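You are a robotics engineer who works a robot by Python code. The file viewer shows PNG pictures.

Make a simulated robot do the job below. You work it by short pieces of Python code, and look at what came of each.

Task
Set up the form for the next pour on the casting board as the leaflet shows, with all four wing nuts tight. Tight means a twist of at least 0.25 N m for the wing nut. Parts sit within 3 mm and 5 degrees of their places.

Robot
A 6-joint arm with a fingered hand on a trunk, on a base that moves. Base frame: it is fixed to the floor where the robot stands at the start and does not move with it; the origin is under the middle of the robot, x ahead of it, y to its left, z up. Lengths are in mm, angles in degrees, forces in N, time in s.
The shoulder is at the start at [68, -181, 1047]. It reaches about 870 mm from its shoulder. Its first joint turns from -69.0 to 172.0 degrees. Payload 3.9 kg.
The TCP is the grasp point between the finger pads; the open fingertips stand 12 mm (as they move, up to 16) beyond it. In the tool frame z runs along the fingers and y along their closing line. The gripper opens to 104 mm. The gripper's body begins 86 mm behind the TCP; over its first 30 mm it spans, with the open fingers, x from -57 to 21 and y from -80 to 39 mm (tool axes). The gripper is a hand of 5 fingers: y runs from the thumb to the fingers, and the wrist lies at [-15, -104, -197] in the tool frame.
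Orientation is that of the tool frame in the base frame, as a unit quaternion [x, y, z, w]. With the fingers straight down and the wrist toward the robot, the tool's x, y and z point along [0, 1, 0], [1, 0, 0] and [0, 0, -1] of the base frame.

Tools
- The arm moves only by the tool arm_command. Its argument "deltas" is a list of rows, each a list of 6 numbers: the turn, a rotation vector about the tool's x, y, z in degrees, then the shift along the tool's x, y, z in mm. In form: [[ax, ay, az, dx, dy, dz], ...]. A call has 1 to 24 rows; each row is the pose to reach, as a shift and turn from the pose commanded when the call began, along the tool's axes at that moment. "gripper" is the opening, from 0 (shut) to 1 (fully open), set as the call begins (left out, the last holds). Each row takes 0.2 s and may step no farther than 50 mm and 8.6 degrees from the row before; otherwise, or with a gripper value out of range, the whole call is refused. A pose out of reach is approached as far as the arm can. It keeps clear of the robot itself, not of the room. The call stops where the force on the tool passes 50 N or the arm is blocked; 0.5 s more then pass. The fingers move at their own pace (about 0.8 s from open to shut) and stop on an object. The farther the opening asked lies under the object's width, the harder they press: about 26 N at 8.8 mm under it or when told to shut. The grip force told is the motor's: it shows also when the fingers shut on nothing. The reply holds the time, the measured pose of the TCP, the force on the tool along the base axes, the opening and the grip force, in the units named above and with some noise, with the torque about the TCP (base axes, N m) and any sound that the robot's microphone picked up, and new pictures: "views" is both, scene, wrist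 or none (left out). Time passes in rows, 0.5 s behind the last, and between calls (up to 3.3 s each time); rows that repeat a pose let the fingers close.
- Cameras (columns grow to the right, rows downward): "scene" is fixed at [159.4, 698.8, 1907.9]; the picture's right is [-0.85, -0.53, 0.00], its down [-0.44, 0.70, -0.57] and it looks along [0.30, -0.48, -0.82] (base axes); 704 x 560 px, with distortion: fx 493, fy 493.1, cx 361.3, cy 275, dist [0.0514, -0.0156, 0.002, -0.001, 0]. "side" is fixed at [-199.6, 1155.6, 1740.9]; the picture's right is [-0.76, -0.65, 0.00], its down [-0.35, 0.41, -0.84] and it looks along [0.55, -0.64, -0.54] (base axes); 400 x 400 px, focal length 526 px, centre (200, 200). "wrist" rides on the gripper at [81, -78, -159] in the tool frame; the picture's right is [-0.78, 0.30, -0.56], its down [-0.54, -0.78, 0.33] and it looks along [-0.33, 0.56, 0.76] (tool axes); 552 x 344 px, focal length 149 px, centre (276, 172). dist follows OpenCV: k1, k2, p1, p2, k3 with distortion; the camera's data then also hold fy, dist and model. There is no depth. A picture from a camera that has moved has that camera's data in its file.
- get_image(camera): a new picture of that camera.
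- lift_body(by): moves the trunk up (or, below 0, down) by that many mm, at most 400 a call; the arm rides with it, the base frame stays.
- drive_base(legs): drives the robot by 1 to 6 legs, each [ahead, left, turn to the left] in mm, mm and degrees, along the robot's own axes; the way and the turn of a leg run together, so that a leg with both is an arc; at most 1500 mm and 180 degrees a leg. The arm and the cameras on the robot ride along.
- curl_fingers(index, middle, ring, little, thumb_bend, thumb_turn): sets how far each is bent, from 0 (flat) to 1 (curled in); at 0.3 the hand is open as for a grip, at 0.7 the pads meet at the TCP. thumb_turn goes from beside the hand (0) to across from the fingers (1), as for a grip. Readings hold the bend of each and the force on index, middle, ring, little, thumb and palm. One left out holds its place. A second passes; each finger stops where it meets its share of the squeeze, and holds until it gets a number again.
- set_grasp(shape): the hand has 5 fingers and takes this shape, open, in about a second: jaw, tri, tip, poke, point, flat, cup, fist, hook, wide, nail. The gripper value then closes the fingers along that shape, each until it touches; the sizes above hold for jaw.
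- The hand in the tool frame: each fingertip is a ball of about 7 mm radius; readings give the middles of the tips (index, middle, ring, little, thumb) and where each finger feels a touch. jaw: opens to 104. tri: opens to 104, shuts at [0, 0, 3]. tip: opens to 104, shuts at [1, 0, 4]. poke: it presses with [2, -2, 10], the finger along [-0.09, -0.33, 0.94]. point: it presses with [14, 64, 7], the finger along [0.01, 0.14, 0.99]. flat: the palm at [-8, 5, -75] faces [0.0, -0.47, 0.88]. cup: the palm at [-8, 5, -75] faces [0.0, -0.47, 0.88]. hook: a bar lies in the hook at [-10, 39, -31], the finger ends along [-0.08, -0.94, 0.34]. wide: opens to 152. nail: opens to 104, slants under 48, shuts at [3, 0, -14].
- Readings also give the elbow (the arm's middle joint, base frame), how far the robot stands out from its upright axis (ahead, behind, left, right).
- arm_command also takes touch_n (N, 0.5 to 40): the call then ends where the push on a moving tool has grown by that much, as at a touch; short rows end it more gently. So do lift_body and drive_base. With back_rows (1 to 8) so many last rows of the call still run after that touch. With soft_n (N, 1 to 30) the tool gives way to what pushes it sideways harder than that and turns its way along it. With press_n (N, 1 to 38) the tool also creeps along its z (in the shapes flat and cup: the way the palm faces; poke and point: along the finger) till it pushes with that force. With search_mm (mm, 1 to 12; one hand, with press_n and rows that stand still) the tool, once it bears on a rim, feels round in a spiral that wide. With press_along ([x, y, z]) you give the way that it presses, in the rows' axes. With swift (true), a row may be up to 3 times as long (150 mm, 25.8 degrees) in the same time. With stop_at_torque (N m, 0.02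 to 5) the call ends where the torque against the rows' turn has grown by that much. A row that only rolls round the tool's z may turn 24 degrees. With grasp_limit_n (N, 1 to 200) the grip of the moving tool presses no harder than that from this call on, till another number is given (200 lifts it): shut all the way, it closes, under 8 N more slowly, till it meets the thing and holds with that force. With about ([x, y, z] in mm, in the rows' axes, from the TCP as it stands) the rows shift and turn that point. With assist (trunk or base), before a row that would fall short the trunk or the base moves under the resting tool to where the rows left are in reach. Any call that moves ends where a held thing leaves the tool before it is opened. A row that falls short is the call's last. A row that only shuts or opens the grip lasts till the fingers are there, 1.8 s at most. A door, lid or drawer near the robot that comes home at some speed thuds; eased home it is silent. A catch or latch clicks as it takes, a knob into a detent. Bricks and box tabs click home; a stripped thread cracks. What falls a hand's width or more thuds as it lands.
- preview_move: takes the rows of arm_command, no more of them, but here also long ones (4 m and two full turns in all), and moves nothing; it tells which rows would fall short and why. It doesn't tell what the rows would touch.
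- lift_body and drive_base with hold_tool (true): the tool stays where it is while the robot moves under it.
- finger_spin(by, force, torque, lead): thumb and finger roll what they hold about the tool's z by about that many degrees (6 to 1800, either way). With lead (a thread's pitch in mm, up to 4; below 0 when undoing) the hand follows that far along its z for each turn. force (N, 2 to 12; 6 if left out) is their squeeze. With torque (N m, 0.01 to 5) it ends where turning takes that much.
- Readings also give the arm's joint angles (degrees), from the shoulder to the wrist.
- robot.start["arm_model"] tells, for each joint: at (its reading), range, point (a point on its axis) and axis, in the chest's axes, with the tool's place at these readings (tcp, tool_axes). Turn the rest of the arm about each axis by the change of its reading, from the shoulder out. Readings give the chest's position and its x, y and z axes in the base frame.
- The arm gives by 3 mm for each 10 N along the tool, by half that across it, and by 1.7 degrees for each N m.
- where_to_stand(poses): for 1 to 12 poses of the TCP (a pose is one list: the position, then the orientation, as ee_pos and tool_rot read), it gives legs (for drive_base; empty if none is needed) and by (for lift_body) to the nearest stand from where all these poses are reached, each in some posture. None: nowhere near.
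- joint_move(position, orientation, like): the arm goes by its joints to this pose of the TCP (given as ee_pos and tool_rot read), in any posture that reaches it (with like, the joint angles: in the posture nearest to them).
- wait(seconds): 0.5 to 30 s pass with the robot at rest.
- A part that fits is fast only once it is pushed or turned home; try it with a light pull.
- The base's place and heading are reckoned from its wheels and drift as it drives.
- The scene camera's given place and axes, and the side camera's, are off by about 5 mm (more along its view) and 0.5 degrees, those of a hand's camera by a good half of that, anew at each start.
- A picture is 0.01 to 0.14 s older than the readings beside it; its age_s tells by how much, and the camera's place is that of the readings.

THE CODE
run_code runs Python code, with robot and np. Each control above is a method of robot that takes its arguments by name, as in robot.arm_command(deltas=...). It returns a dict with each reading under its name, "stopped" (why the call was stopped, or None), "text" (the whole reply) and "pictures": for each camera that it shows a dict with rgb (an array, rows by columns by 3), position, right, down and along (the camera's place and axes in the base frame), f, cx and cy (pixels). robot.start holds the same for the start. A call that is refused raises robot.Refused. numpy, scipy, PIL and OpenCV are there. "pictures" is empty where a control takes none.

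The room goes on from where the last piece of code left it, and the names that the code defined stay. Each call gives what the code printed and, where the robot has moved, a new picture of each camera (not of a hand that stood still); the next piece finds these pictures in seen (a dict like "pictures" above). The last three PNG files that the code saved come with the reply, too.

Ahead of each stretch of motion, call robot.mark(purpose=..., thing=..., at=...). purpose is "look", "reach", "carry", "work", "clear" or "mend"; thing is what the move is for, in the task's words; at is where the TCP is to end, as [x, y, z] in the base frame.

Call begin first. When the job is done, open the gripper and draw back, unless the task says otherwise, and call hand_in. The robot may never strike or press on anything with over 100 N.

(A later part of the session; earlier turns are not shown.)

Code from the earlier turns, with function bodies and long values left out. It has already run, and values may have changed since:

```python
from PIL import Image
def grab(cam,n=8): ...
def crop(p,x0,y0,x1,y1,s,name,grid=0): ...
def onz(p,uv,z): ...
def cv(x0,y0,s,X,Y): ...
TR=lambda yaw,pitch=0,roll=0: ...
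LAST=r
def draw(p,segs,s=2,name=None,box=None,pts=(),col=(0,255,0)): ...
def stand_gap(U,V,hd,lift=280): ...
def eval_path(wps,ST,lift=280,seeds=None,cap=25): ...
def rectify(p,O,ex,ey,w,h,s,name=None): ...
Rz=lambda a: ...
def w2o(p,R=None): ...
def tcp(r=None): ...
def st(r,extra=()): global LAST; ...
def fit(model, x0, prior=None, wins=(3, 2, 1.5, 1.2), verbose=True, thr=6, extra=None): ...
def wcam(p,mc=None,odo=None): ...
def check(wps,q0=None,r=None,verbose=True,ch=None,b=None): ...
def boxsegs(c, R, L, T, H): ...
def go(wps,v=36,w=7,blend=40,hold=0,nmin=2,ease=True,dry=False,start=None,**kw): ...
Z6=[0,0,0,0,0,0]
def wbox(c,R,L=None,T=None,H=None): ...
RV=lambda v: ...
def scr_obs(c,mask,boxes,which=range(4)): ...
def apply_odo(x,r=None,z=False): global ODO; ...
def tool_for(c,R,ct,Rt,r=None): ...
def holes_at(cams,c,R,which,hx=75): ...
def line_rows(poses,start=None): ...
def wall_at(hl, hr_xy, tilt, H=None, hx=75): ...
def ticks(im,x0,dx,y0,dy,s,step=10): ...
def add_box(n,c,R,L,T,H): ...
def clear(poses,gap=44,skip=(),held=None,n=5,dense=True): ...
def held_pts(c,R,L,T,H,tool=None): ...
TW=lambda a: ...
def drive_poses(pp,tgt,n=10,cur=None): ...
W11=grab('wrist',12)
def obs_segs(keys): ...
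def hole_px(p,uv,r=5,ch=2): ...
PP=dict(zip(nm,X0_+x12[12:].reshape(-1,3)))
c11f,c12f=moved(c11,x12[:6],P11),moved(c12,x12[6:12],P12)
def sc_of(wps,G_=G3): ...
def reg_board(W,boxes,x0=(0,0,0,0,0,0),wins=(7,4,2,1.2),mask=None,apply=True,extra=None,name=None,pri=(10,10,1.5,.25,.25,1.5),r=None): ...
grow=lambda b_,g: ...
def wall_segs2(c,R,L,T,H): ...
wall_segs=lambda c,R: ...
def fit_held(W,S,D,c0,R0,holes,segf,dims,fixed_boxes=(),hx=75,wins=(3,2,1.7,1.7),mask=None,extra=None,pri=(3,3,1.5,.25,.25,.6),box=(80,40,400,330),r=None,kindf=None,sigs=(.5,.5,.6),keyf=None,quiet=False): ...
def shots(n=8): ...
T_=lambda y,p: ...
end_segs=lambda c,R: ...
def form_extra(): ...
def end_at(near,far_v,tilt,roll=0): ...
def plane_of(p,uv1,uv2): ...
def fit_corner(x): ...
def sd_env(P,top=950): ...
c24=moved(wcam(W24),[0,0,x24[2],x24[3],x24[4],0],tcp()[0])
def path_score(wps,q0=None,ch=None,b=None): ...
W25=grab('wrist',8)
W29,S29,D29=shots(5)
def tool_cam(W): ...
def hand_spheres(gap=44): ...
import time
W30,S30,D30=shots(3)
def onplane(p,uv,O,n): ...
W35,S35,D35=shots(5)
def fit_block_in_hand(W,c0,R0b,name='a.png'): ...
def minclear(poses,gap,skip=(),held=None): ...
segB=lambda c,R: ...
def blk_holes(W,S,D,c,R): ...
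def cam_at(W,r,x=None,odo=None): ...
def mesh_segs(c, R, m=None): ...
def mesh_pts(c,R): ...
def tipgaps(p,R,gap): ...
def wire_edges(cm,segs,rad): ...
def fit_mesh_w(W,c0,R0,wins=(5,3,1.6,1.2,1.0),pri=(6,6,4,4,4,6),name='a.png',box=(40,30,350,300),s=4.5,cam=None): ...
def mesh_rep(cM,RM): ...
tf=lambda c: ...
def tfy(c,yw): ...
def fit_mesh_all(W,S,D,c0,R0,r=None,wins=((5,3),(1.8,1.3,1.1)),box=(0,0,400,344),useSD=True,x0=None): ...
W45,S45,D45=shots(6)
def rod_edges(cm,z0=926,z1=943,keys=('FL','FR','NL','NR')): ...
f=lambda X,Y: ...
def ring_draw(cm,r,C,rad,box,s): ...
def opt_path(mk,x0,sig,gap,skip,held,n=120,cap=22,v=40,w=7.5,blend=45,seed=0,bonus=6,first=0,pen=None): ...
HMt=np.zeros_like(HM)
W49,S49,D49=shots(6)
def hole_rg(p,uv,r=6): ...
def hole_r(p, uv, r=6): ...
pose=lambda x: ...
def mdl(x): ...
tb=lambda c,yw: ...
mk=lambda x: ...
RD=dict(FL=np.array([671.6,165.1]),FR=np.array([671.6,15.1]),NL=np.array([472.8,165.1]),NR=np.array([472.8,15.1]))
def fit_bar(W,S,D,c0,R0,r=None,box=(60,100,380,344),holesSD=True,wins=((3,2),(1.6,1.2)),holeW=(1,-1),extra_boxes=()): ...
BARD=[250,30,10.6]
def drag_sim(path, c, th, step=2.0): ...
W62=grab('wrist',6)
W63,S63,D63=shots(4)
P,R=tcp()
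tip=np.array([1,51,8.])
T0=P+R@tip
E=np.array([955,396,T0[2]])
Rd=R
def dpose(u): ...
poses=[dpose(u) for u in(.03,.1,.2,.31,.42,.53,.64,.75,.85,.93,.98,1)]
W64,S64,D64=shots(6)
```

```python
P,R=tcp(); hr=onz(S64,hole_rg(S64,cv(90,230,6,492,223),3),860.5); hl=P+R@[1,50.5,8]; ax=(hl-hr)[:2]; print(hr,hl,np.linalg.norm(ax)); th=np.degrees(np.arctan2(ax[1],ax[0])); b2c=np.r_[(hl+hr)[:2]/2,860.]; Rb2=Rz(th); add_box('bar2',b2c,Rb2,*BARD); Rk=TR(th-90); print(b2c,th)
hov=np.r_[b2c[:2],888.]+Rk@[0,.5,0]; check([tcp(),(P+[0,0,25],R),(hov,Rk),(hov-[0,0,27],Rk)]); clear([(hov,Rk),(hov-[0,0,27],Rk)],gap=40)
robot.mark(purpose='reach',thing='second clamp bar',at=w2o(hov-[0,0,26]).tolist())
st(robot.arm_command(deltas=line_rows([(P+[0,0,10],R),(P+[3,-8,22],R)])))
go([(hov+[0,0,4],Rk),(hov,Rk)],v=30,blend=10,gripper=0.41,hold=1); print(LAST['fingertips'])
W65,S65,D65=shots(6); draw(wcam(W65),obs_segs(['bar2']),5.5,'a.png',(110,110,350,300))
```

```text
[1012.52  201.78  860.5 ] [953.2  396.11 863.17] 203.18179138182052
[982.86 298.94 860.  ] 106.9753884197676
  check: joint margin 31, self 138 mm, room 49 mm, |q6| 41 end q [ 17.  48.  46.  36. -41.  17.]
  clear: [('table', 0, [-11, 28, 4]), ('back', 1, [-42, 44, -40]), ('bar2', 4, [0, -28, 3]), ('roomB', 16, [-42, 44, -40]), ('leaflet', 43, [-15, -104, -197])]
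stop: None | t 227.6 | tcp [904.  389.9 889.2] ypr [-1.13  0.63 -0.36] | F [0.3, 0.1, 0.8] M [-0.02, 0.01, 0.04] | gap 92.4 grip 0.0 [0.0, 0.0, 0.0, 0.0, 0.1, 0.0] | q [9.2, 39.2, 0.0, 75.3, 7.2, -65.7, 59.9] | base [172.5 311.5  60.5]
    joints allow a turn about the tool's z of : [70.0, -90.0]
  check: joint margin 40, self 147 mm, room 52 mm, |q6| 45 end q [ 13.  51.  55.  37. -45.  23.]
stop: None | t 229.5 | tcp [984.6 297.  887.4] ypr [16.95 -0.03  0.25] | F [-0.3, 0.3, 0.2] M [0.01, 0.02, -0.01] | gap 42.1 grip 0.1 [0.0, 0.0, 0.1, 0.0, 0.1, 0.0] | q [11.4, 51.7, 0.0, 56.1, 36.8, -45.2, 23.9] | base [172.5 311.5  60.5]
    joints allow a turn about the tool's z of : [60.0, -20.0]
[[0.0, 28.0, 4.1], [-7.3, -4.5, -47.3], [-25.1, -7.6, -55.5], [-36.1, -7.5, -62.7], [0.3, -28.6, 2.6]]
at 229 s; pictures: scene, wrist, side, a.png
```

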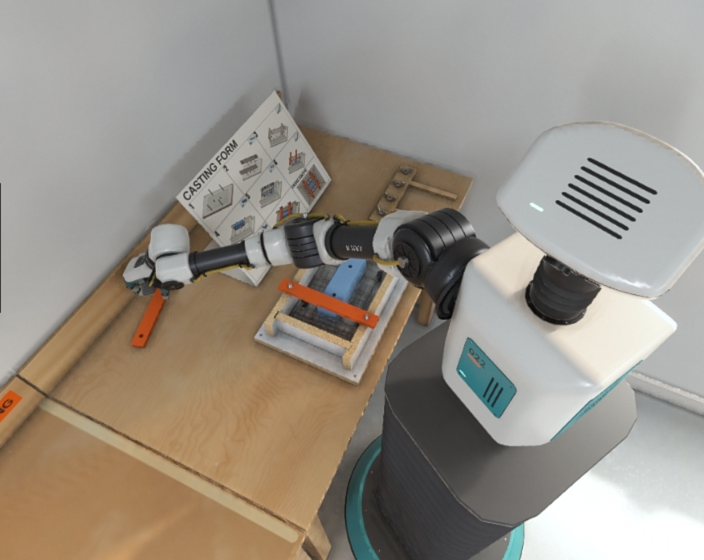

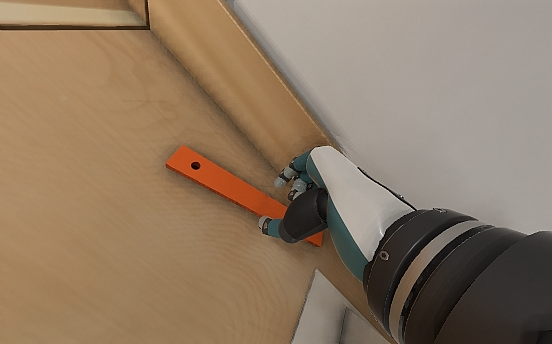

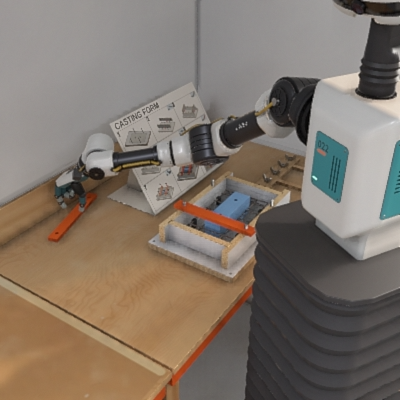

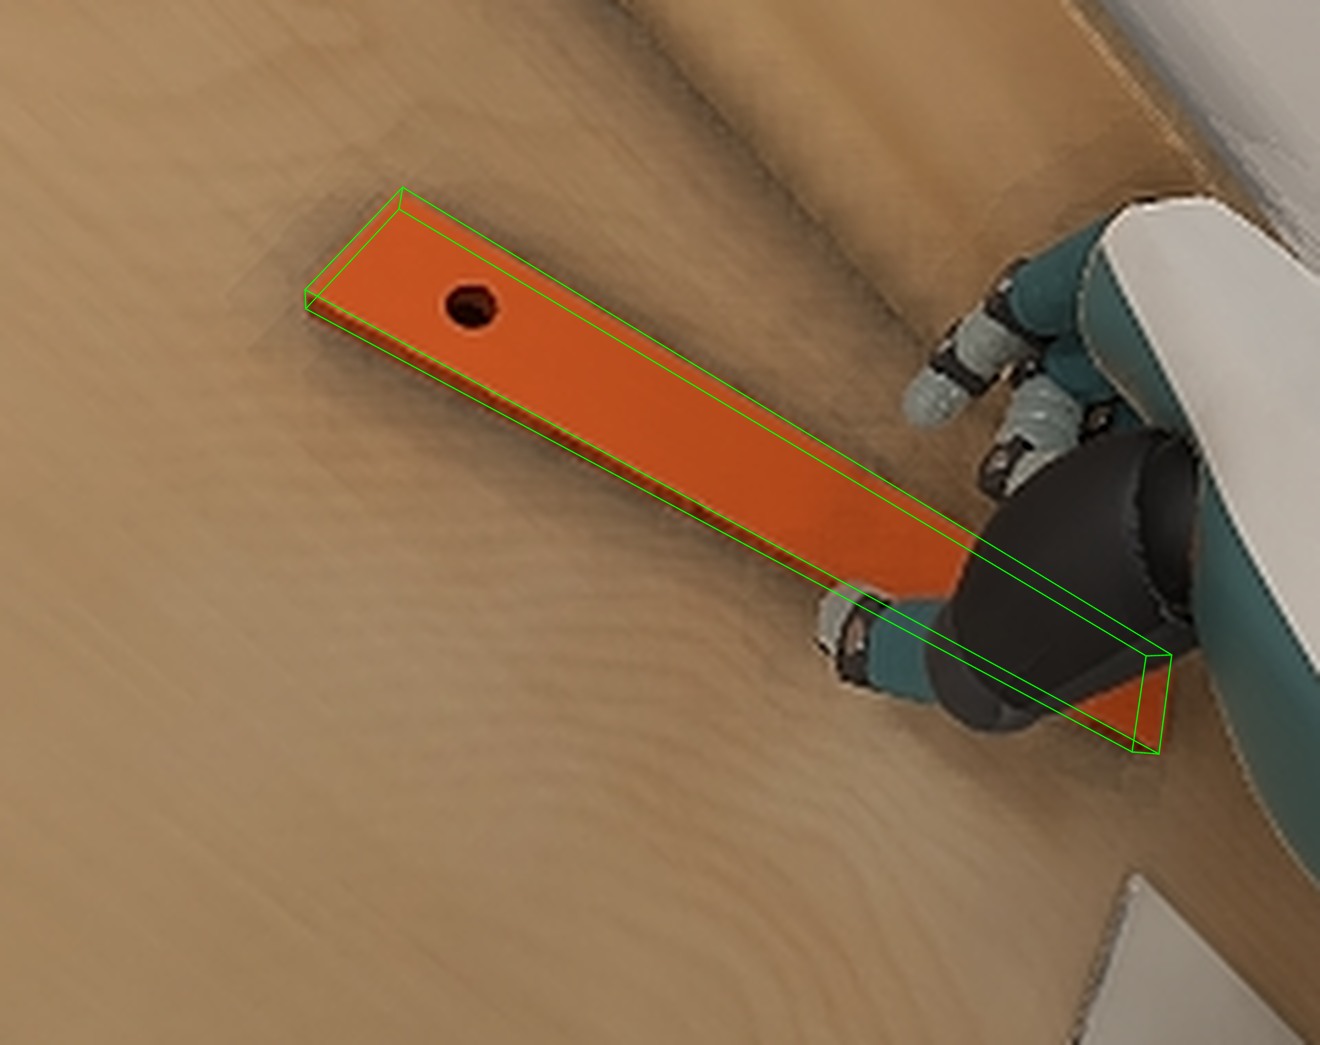

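```python
cw=wcam(W65); h1=hole_rg(W65,cv(110,110,5.5,471,306),7); c0=b2c.copy(); c0[2]=859.2
pose=lambda x:(c0+x[:3],Rz(x[3])@Rb2)
def mdl(x):
    c,R_=pose(x); b_=boxsegs(c,R_,*BARD)
    return [dict(cam=cw,segs=[b_[k] for k in('tm','te1','tp','te0')],kind=['chroma','chroma','edge','chroma'],mask=HMt,thr=4,pts=[(c+R_@[99.5,0,0],h1,.15)])]
x65=fit(mdl,np.zeros(4),wins=(3,2,1.5,1.2),extra=lambda x:x/np.r_[3,3,1.,3]); c1,R1=pose(x65); P,R=tcp(); Rk=Rz(x65[3])@TR(th-90); tg=c1+Rk@[-1.0,.5,0]; print(c1,tg-P)
st(robot.arm_command(deltas=line_rows([(np.r_[tg[:2],z],Rk) for z in(879,872,867,864,862.5,861,860,859)]),touch_n=3),extra=('fingertips',))
P,R=tcp()
if P[2]<864:
    st(robot.arm_command(deltas=[Z6]*3,gripper=0.0,grasp_limit_n=20),extra=('fingertips',))
W66=grab('wrist',4); crop(W66,110,110,350,300,5.5,'a.png')
```

```text
x [-0.26 -0.33  0.88  0.25] sd [0.16 0.16 0.37 0.07]
   edges [(0, 56, -0.01), (1, 12, 0.0), (2, 59, 0.04), (3, 6, -0.12)]
   pts [[0.15, -0.1]]
[982.6  298.61 860.08] [ -1.24   0.85 -27.32]
stop: stopped in row 8: the force on the tool changed by as much as was asked; the commanded pose now lies on the row's line, as far along as the tool got | t 232.0 | tcp [984.  300.3 862.4] ypr [17.46  0.03 -0.25] | F [-0.9, 0.1, 0.2] M [-0.04, -0.01, 0.01] | gap 44.3 grip 0.0 [0.1, 0.0, 0.0, 0.0, 0.0, 0.1] | q [14.6, 48.6, 0.0, 49.9, 35.8, -41.3, 19.8] | base [172.5 311.5  60.5]
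    fingertips : [[0.0, 28.0, 4.1], [-7.3, -4.5, -47.3], [-25.1, -7.6, -55.5], [-36.1, -7.5, -62.7], [-0.4, -29.1, 1.0]]
    joints allow a turn about the tool's z of : [50.0, -20.0]
    stopped in row 8 : the force on the tool changed by as much as was asked; the commanded pose now lies on the row's line, as far along as the tool got
stop: None | t 234.7 | tcp [982.1 298.  861.9] ypr [17.46 -0.07 -0.32] | F [0.2, 0.8, 1.9] M [0.03, 0.0, 0.02] | gap 23.7 grip 20.0 [19.9, 0.0, 0.0, 0.0, 18.7, 0.1] | q [14.0, 48.8, 0.0, 50.5, 35.8, -41.3, 20.3] | base [172.5 311.5  60.5]
    mean force : [0.01, -0.08, 1.02]
    fingertips : [[0.4, 19.3, 4.0], [-8.4, -1.6, -58.4], [-25.4, -5.2, -65.0], [-36.1, -6.1, -69.6], [-0.8, -18.5, 3.0]]
    touch : [[-0.8, 16.8, 3.5], None, None, None, [0.3, -14.8, 3.3]]
    joints allow a turn about the tool's z of : [50.0, -20.0]
at 235 s; pictures: scene, wrist, side, a.png
```

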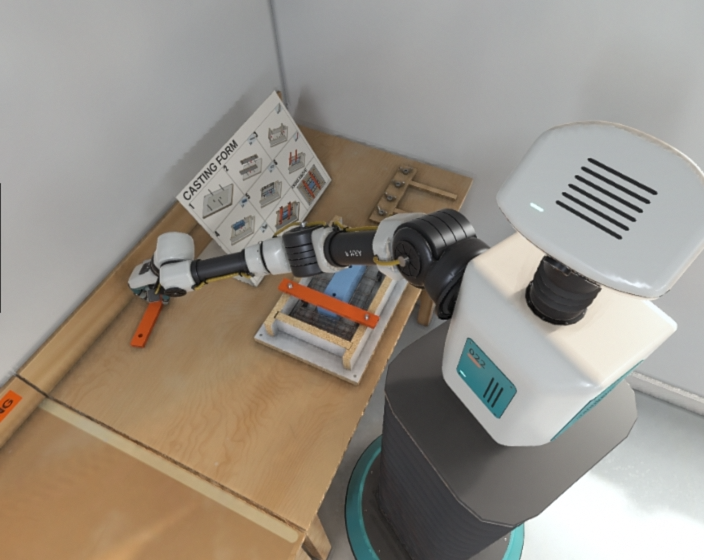

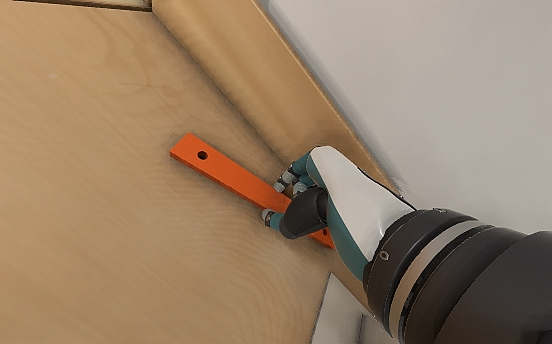

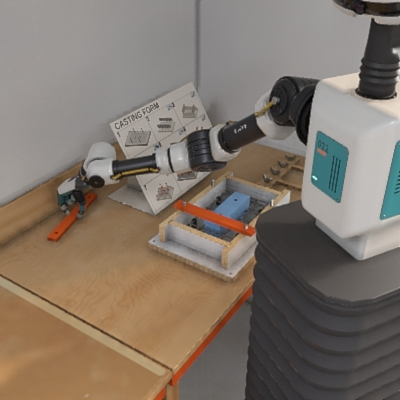

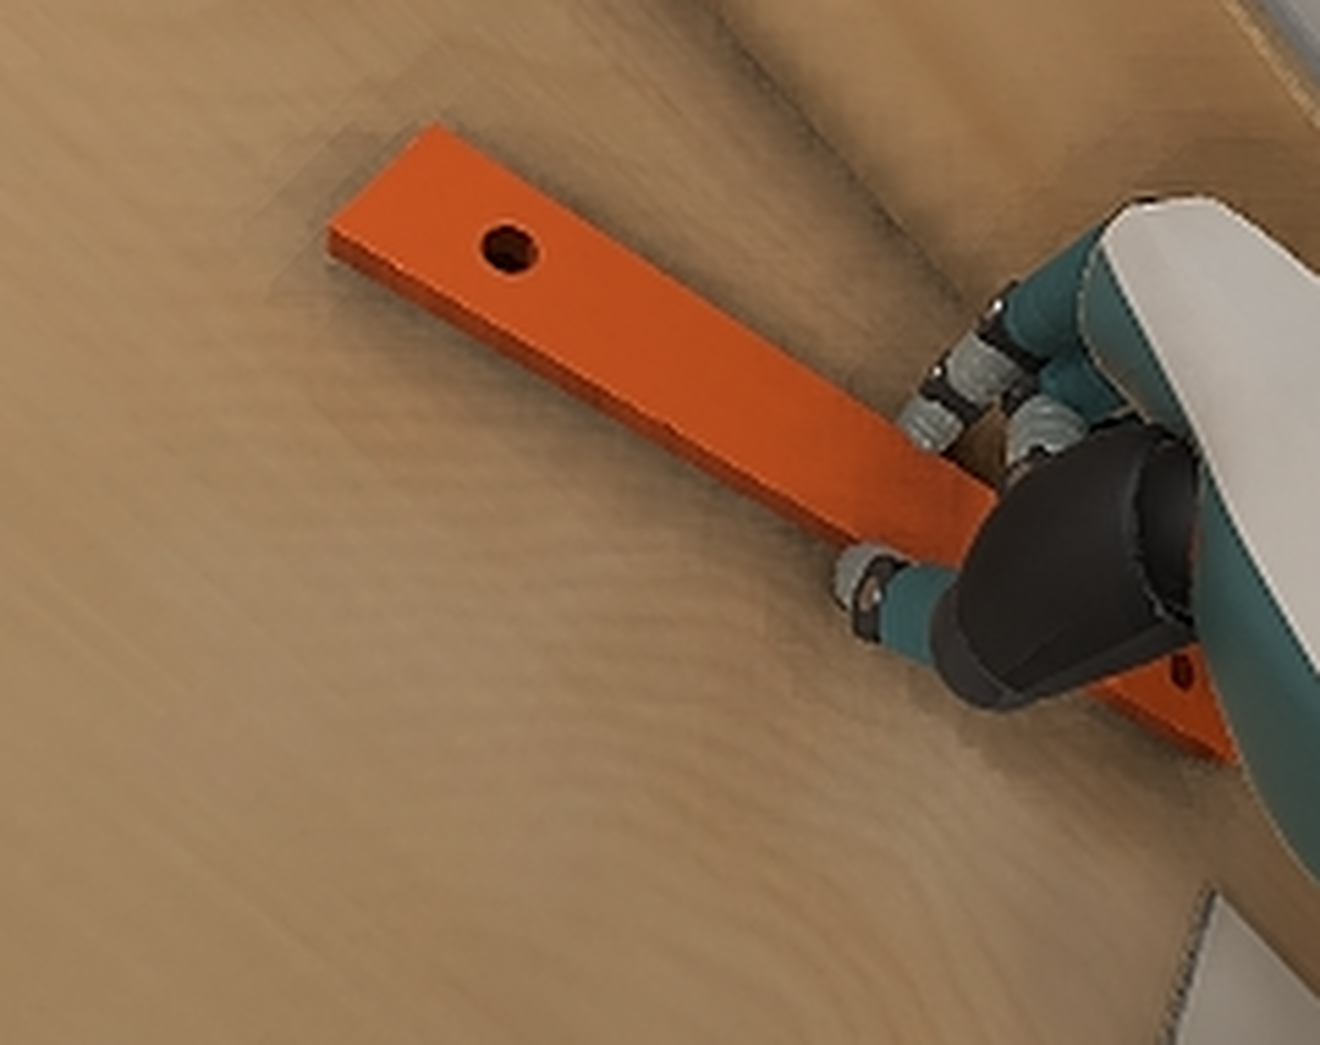

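```python
Image.fromarray(np.hstack([crop(W11,185,160,265,260,9,None),crop(W25,170,150,250,250,9,None)])).save('a.png')
Image.fromarray(np.hstack([crop(W35,320,285,370,335,14,None),crop(W30,225,235,275,285,14,None)])).save('b.png')
crop(W30,0,0,552,344,2.5,'c.png'); print({k:v for k,v in PP.items() if k[0]=='n'})
```

```text
{'n1': array([ 592.26, -195.47,  867.82]), 'n2': array([ 592.61, -255.27,  867.79]), 'n3': array([ 593.08, -315.28,  867.79]), 'n4': array([ 593.26, -375.54,  867.8 ])}
at 235 s; pictures: a.png, b.png, c.png
```

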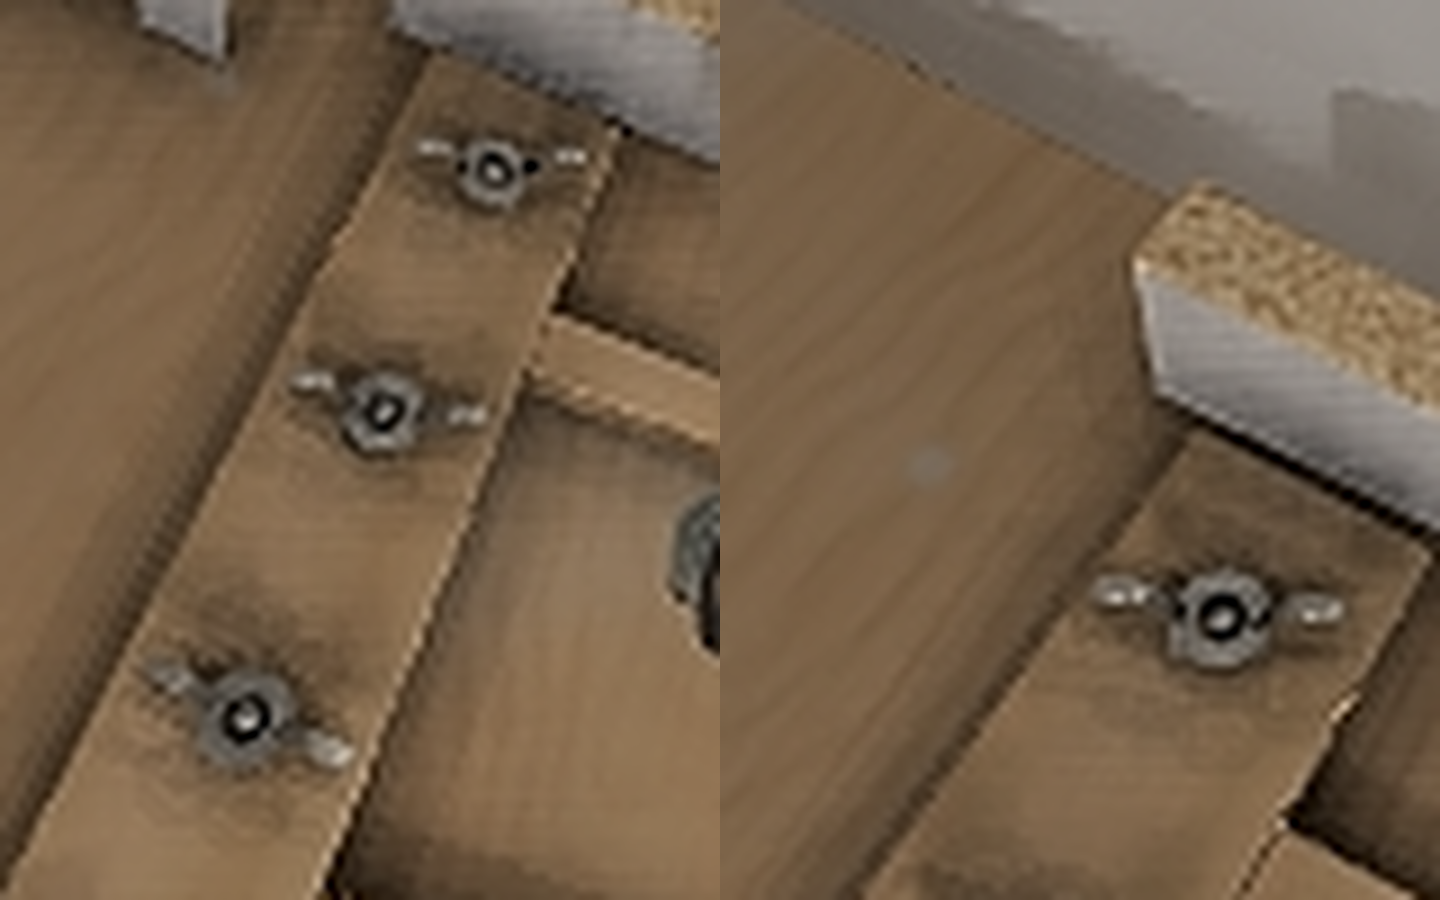

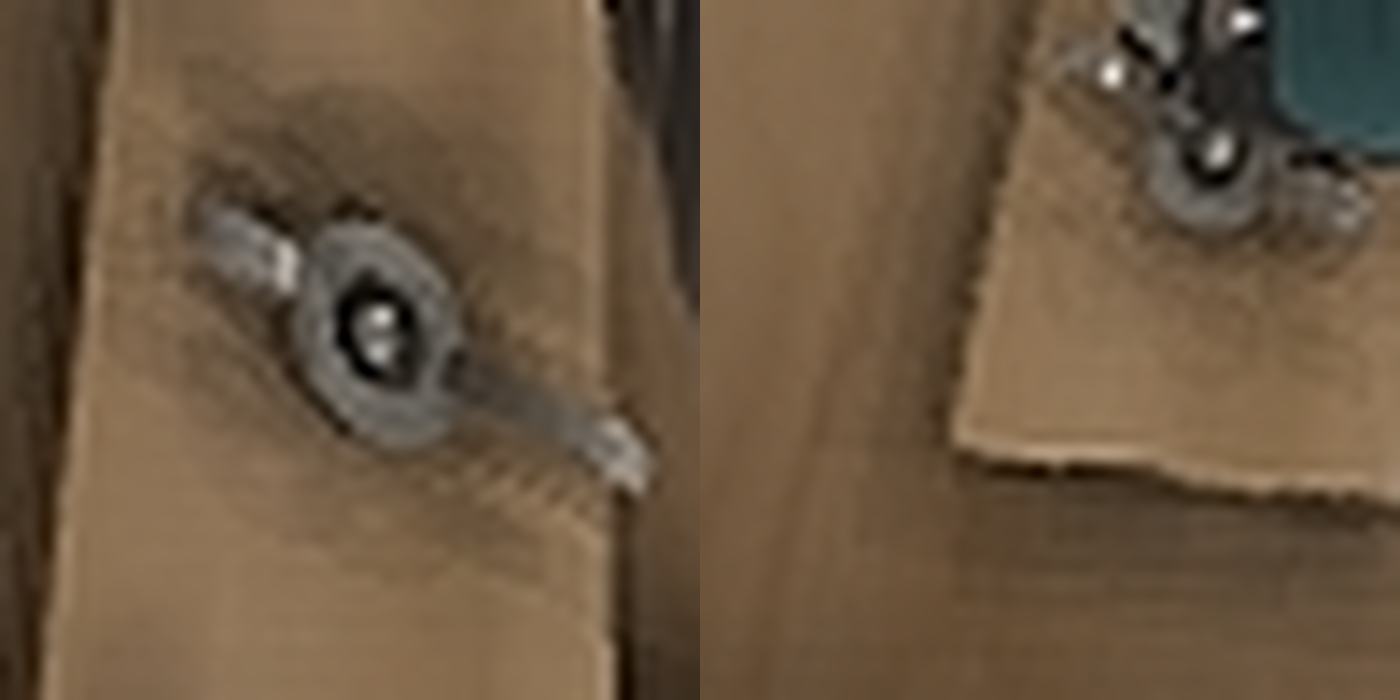

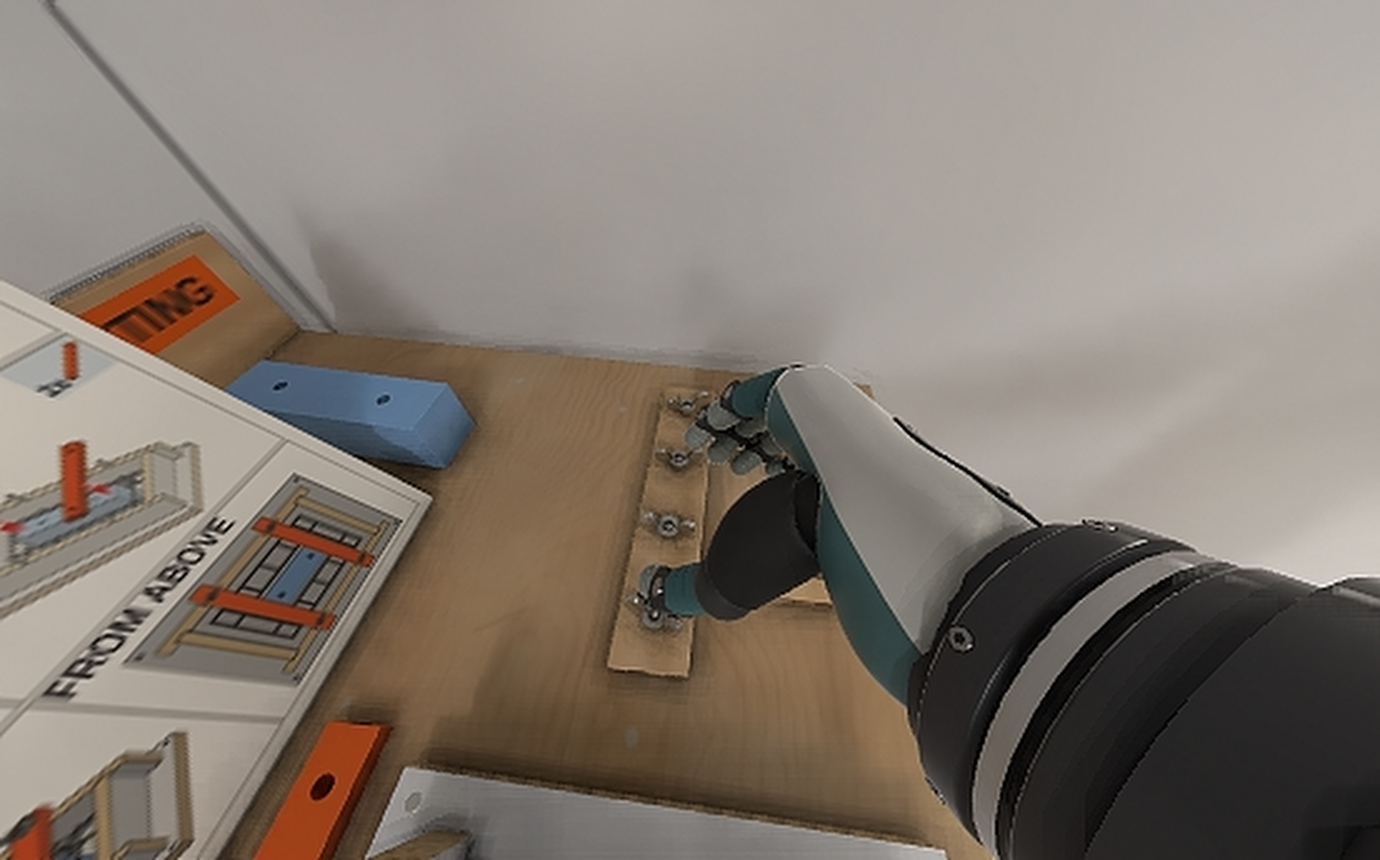

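```python
im=rectify(c11f,np.array([630,-165,877.]),np.array([0,-1,0.]),np.array([-1,0,0.]),240,75,6); im1=ticks(im,-165,-1,630,-1,6,10)
im=rectify(S66 if 'S66' in globals() else S65,np.array([630,-165,877.]),np.array([0,-1,0.]),np.array([-1,0,0.]),240,75,6); im2=ticks(im,-165,-1,630,-1,6,10)
Image.fromarray(np.vstack([im1,im2])).save('a.png')
Image.fromarray(np.hstack([crop(W29,275,95,335,160,13,None),crop(W45,305,240,345,305,13,None)])).save('b.png'); print(W29['position'],W45['position'])
Image.fromarray(np.hstack([crop(c24,180,105,230,150,14,None),crop(W49,272,115,322,160,14,None)])).save('c.png')
```

```text
[ 566.    96.7 1073.7] [442.8 256.8 986.1]
at 235 s; pictures: a.png, b.png, c.png
```

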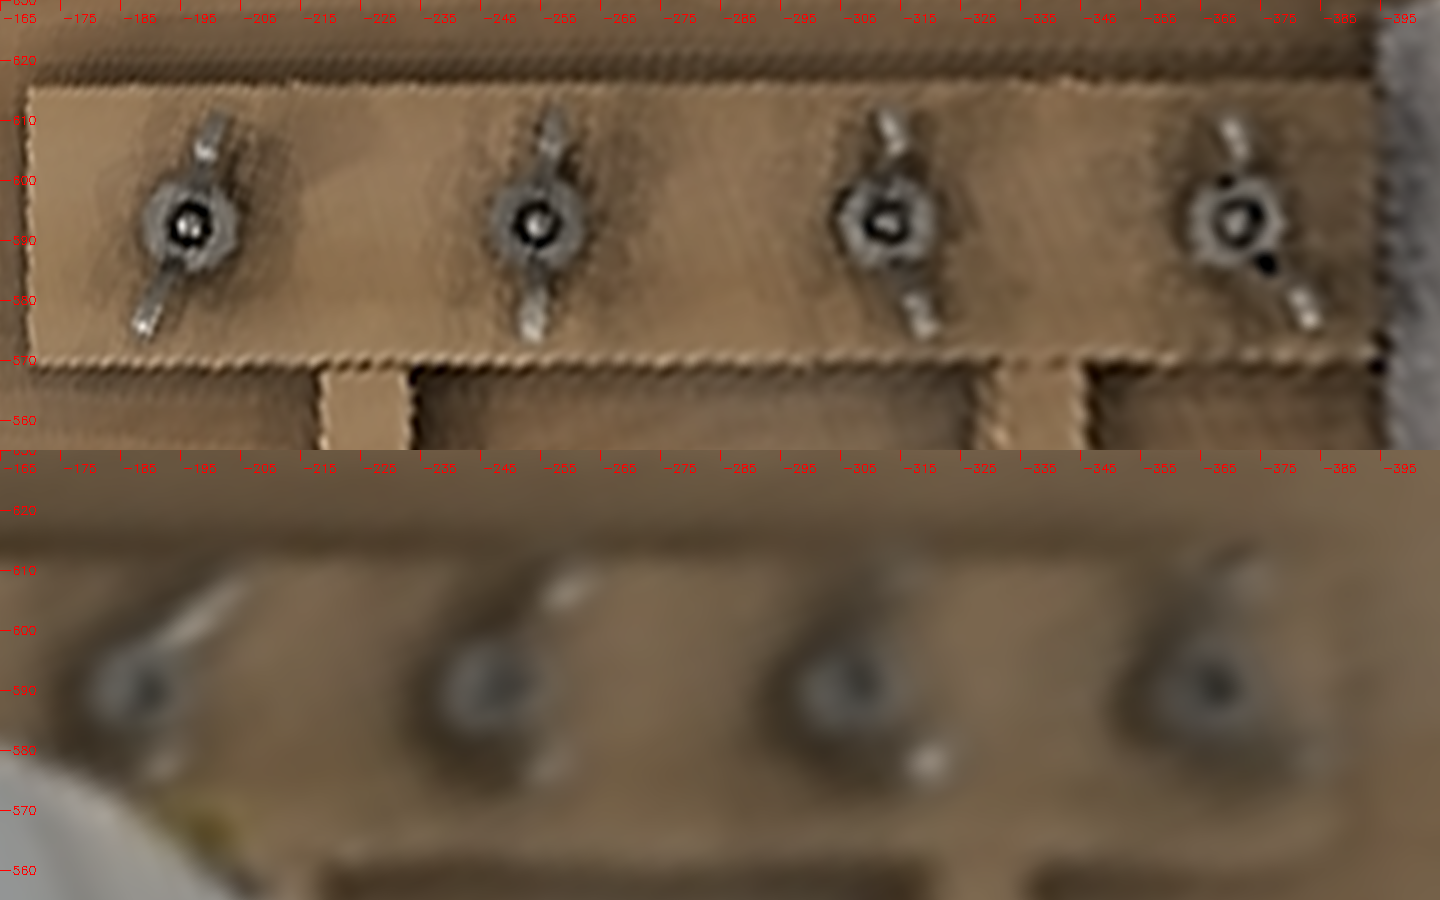

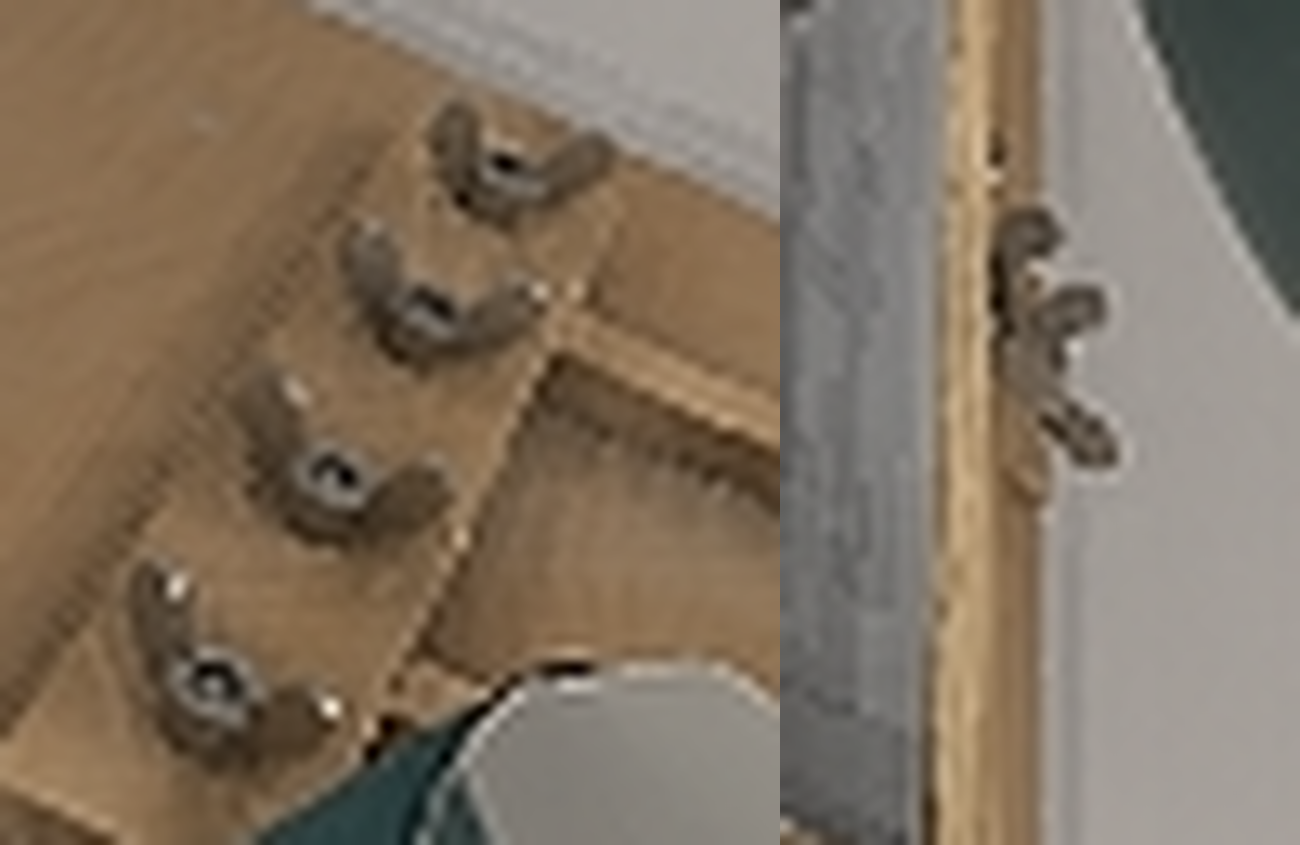

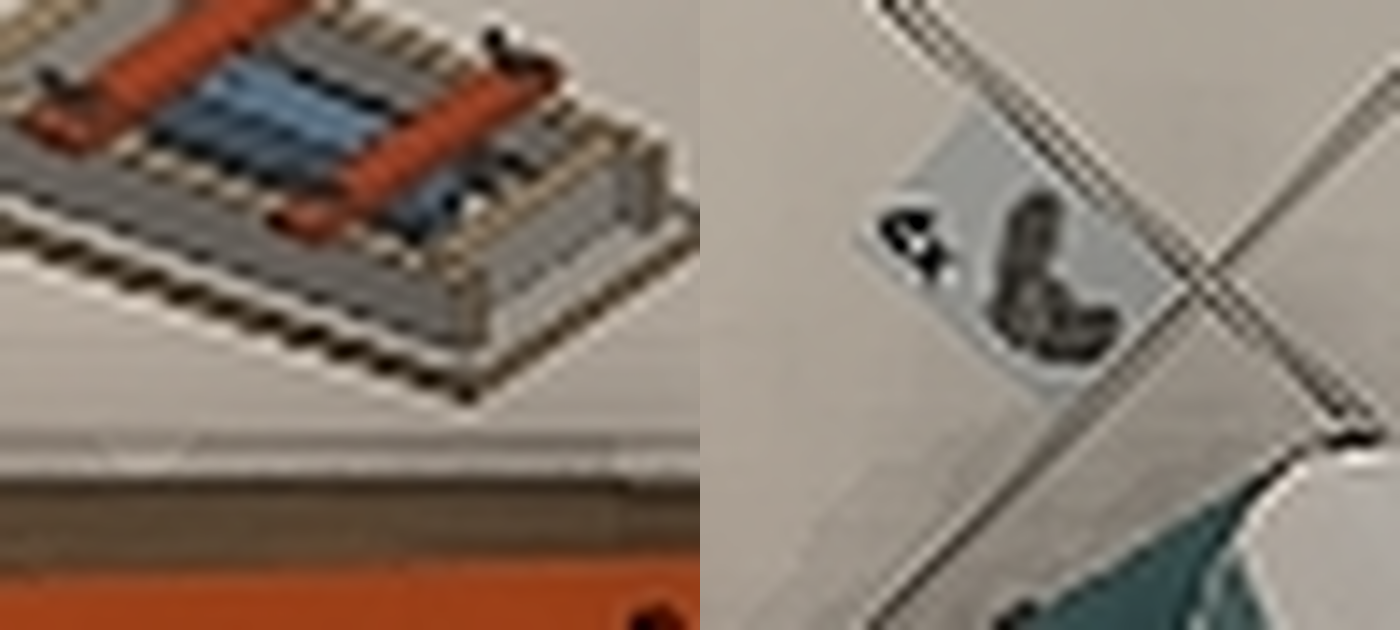

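```python
NUT={1:(PP['n1'],-18.9),2:(PP['n2'],-5.9),3:(PP['n3'],9.5),4:(PP['n4'],21.)}
GN=np.array([[u,v,h] for u in range(-200,141,20) for v in range(-120,441,20) for h in range(-20,76,5)],float); GN=GN[stand_gap(*GN.T)>25]; print(len(GN)); t0=time.time(); SC={}
SC['bar']=eval_path([(np.array([573,16,980.]),TR(90)),(np.array([573,16,936.]),TR(90))],GN)[0].max(1)
for k,v in RD.items():
    for a,b in((90,-70),(70,-50)):
        SC[k,a]=eval_path([(np.r_[v,985.],TR(a))]+[(np.r_[v,950.],TR(y)) for y in np.linspace(a,b,4)],GN)[0].max(1)
for k,(p,a) in NUT.items():
    for y in(90,-90):
        SC[k,y]=eval_path([(np.r_[p[:2],930.],TR(a+y)),(np.r_[p[:2],869.],TR(a+y))],GN)[0].max(1)
print(time.time()-t0,{k:int((v>10).sum()) for k,v in SC.items()})
nut=np.minimum.reduce([np.maximum(SC[k,90] if k<4 else -99,SC[k,-90]) for k in NUT])
for a in(90,70):
    m=np.minimum.reduce([SC[k,a] for k in RD]+[nut,SC['bar']]); print(a,(m>8).sum())
    for i in np.argsort(-m)[:6]: print('  ',GN[i],m[i].round(0),{k:int(v[i]) for k,v in SC.items() if k=='bar' or k[1] in(a,-90) or isinstance(k[0],int)})
```

```text
10340
34.18707060813904 {'bar': 2085, ('FL', 90): 378, ('FL', 70): 1070, ('FR', 90): 385, ('FR', 70): 1030, ('NL', 90): 248, ('NL', 70): 647, ('NR', 90): 301, ('NR', 70): 823, (1, 90): 1352, (1, -90): 500, (2, 90): 733, (2, -90): 1004, (3, 90): 220, (3, -90): 1422, (4, 90): 0, (4, -90): 1437}
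90 0
   [-200. -120.  -20.] -99.0 {'bar': -99, ('FL', 90): -99, ('FR', 90): -99, ('NL', 90): -99, ('NR', 90): -99, (1, 90): -99, (1, -90): -99, (2, 90): -99, (2, -90): -99, (3, 90): -99, (3, -90): -99, (4, 90): -99, (4, -90): -99}
   [-200. -120.  -15.] -99.0 {'bar': -99, ('FL', 90): -99, ('FR', 90): -99, ('NL', 90): -99, ('NR', 90): -99, (1, 90): -99, (1, -90): -99, (2, 90): -99, (2, -90): -99, (3, 90): -99, (3, -90): -99, (4, 90): -99, (4, -90): -99}
   [-200. -120.  -10.] -99.0 {'bar': -99, ('FL', 90): -99, ('FR', 90): -99, ('NL', 90): -99, ('NR', 90): -99, (1, 90): -99, (1, -90): -99, (2, 90): -99, (2, -90): -99, (3, 90): -99, (3, -90): -99, (4, 90): -99, (4, -90): -99}
   [-200. -120.   -5.] -99.0 {'bar': -99, ('FL', 90): -99, ('FR', 90): -99, ('NL', 90): -99, ('NR', 90): -99, (1, 90): -99, (1, -90): -99, (2, 90): -99, (2, -90): -99, (3, 90): -99, (3, -90): -99, (4, 90): -99, (4, -90): -99}
   [-200. -120.    0.] -99.0 {'bar': -99, ('FL', 90): -99, ('FR', 90): -99, ('NL', 90): -99, ('NR', 90): -99, (1, 90): -99, (1, -90): -99, (2, 90): -99, (2, -90): -99, (3, 90): -99, (3, -90): -99, (4, 90): -99, (4, -90): -99}
   [-200. -120.    5.] -99.0 {'bar': -99, ('FL', 90): -99, ('FR', 90): -99, ('NL', 90): -99, ('NR', 90): -99, (1, 90): -99, (1, -90): -99, (2, 90): -99, (2, -90): -99, (3, 90): -99, (3, -90): -99, (4, 90): -99, (4, -90): -99}
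70 0
   [-200. -120.  -20.] -99.0 {'bar': -99, ('FL', 70): -99, ('FR', 70): -99, ('NL', 70): -99, ('NR', 70): -99, (1, 90): -99, (1, -90): -99, (2, 90): -99, (2, -90): -99, (3, 90): -99, (3, -90): -99, (4, 90): -99, (4, -90): -99}
   [-200. -120.  -15.] -99.0 {'bar': -99, ('FL', 70): -99, ('FR', 70): -99, ('NL', 70): -99, ('NR', 70): -99, (1, 90): -99, (1, -90): -99, (2, 90): -99, (2, -90): -99, (3, 90): -99, (3, -90): -99, (4, 90): -99, (4, -90): -99}
   [-200. -120.  -10.] -99.0 {'bar': -99, ('FL', 70): -99, ('FR', 70): -99, ('NL', 70): -99, ('NR', 70): -99, (1, 90): -99, (1, -90): -99, (2, 90): -99, (2, -90): -99, (3, 90): -99, (3, -90): -99, (4, 90): -99, (4, -90): -99}
   [-200. -120.   -5.] -99.0 {'bar': -99, ('FL', 70): -99, ('FR', 70): -99, ('NL', 70): -99, ('NR', 70): -99, (1, 90): -99, (1, -90): -99, (2, 90): -99, (2, -90): -99, (3, 90): -99, (3, -90): -99, (4, 90): -99, (4, -90): -99}
   [-200. -120.    0.] -99.0 {'bar': -99, ('FL', 70): -99, ('FR', 70): -99, ('NL', 70): -99, ('NR', 70): -99, (1, 90): -99, (1, -90): -99, (2, 90): -99, (2, -90): -99, (3, 90): -99, (3, -90): -99, (4, 90): -99, (4, -90): -99}
   [-200. -120.    5.] -99.0 {'bar': -99, ('FL', 70): -99, ('FR', 70): -99, ('NL', 70): -99, ('NR', 70): -99, (1, 90): -99, (1, -90): -99, (2, 90): -99, (2, -90): -99, (3, 90): -99, (3, -90): -99, (4, 90): -99, (4, -90): -99}
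at 235 s; pictures: none, as the robot has not moved
```

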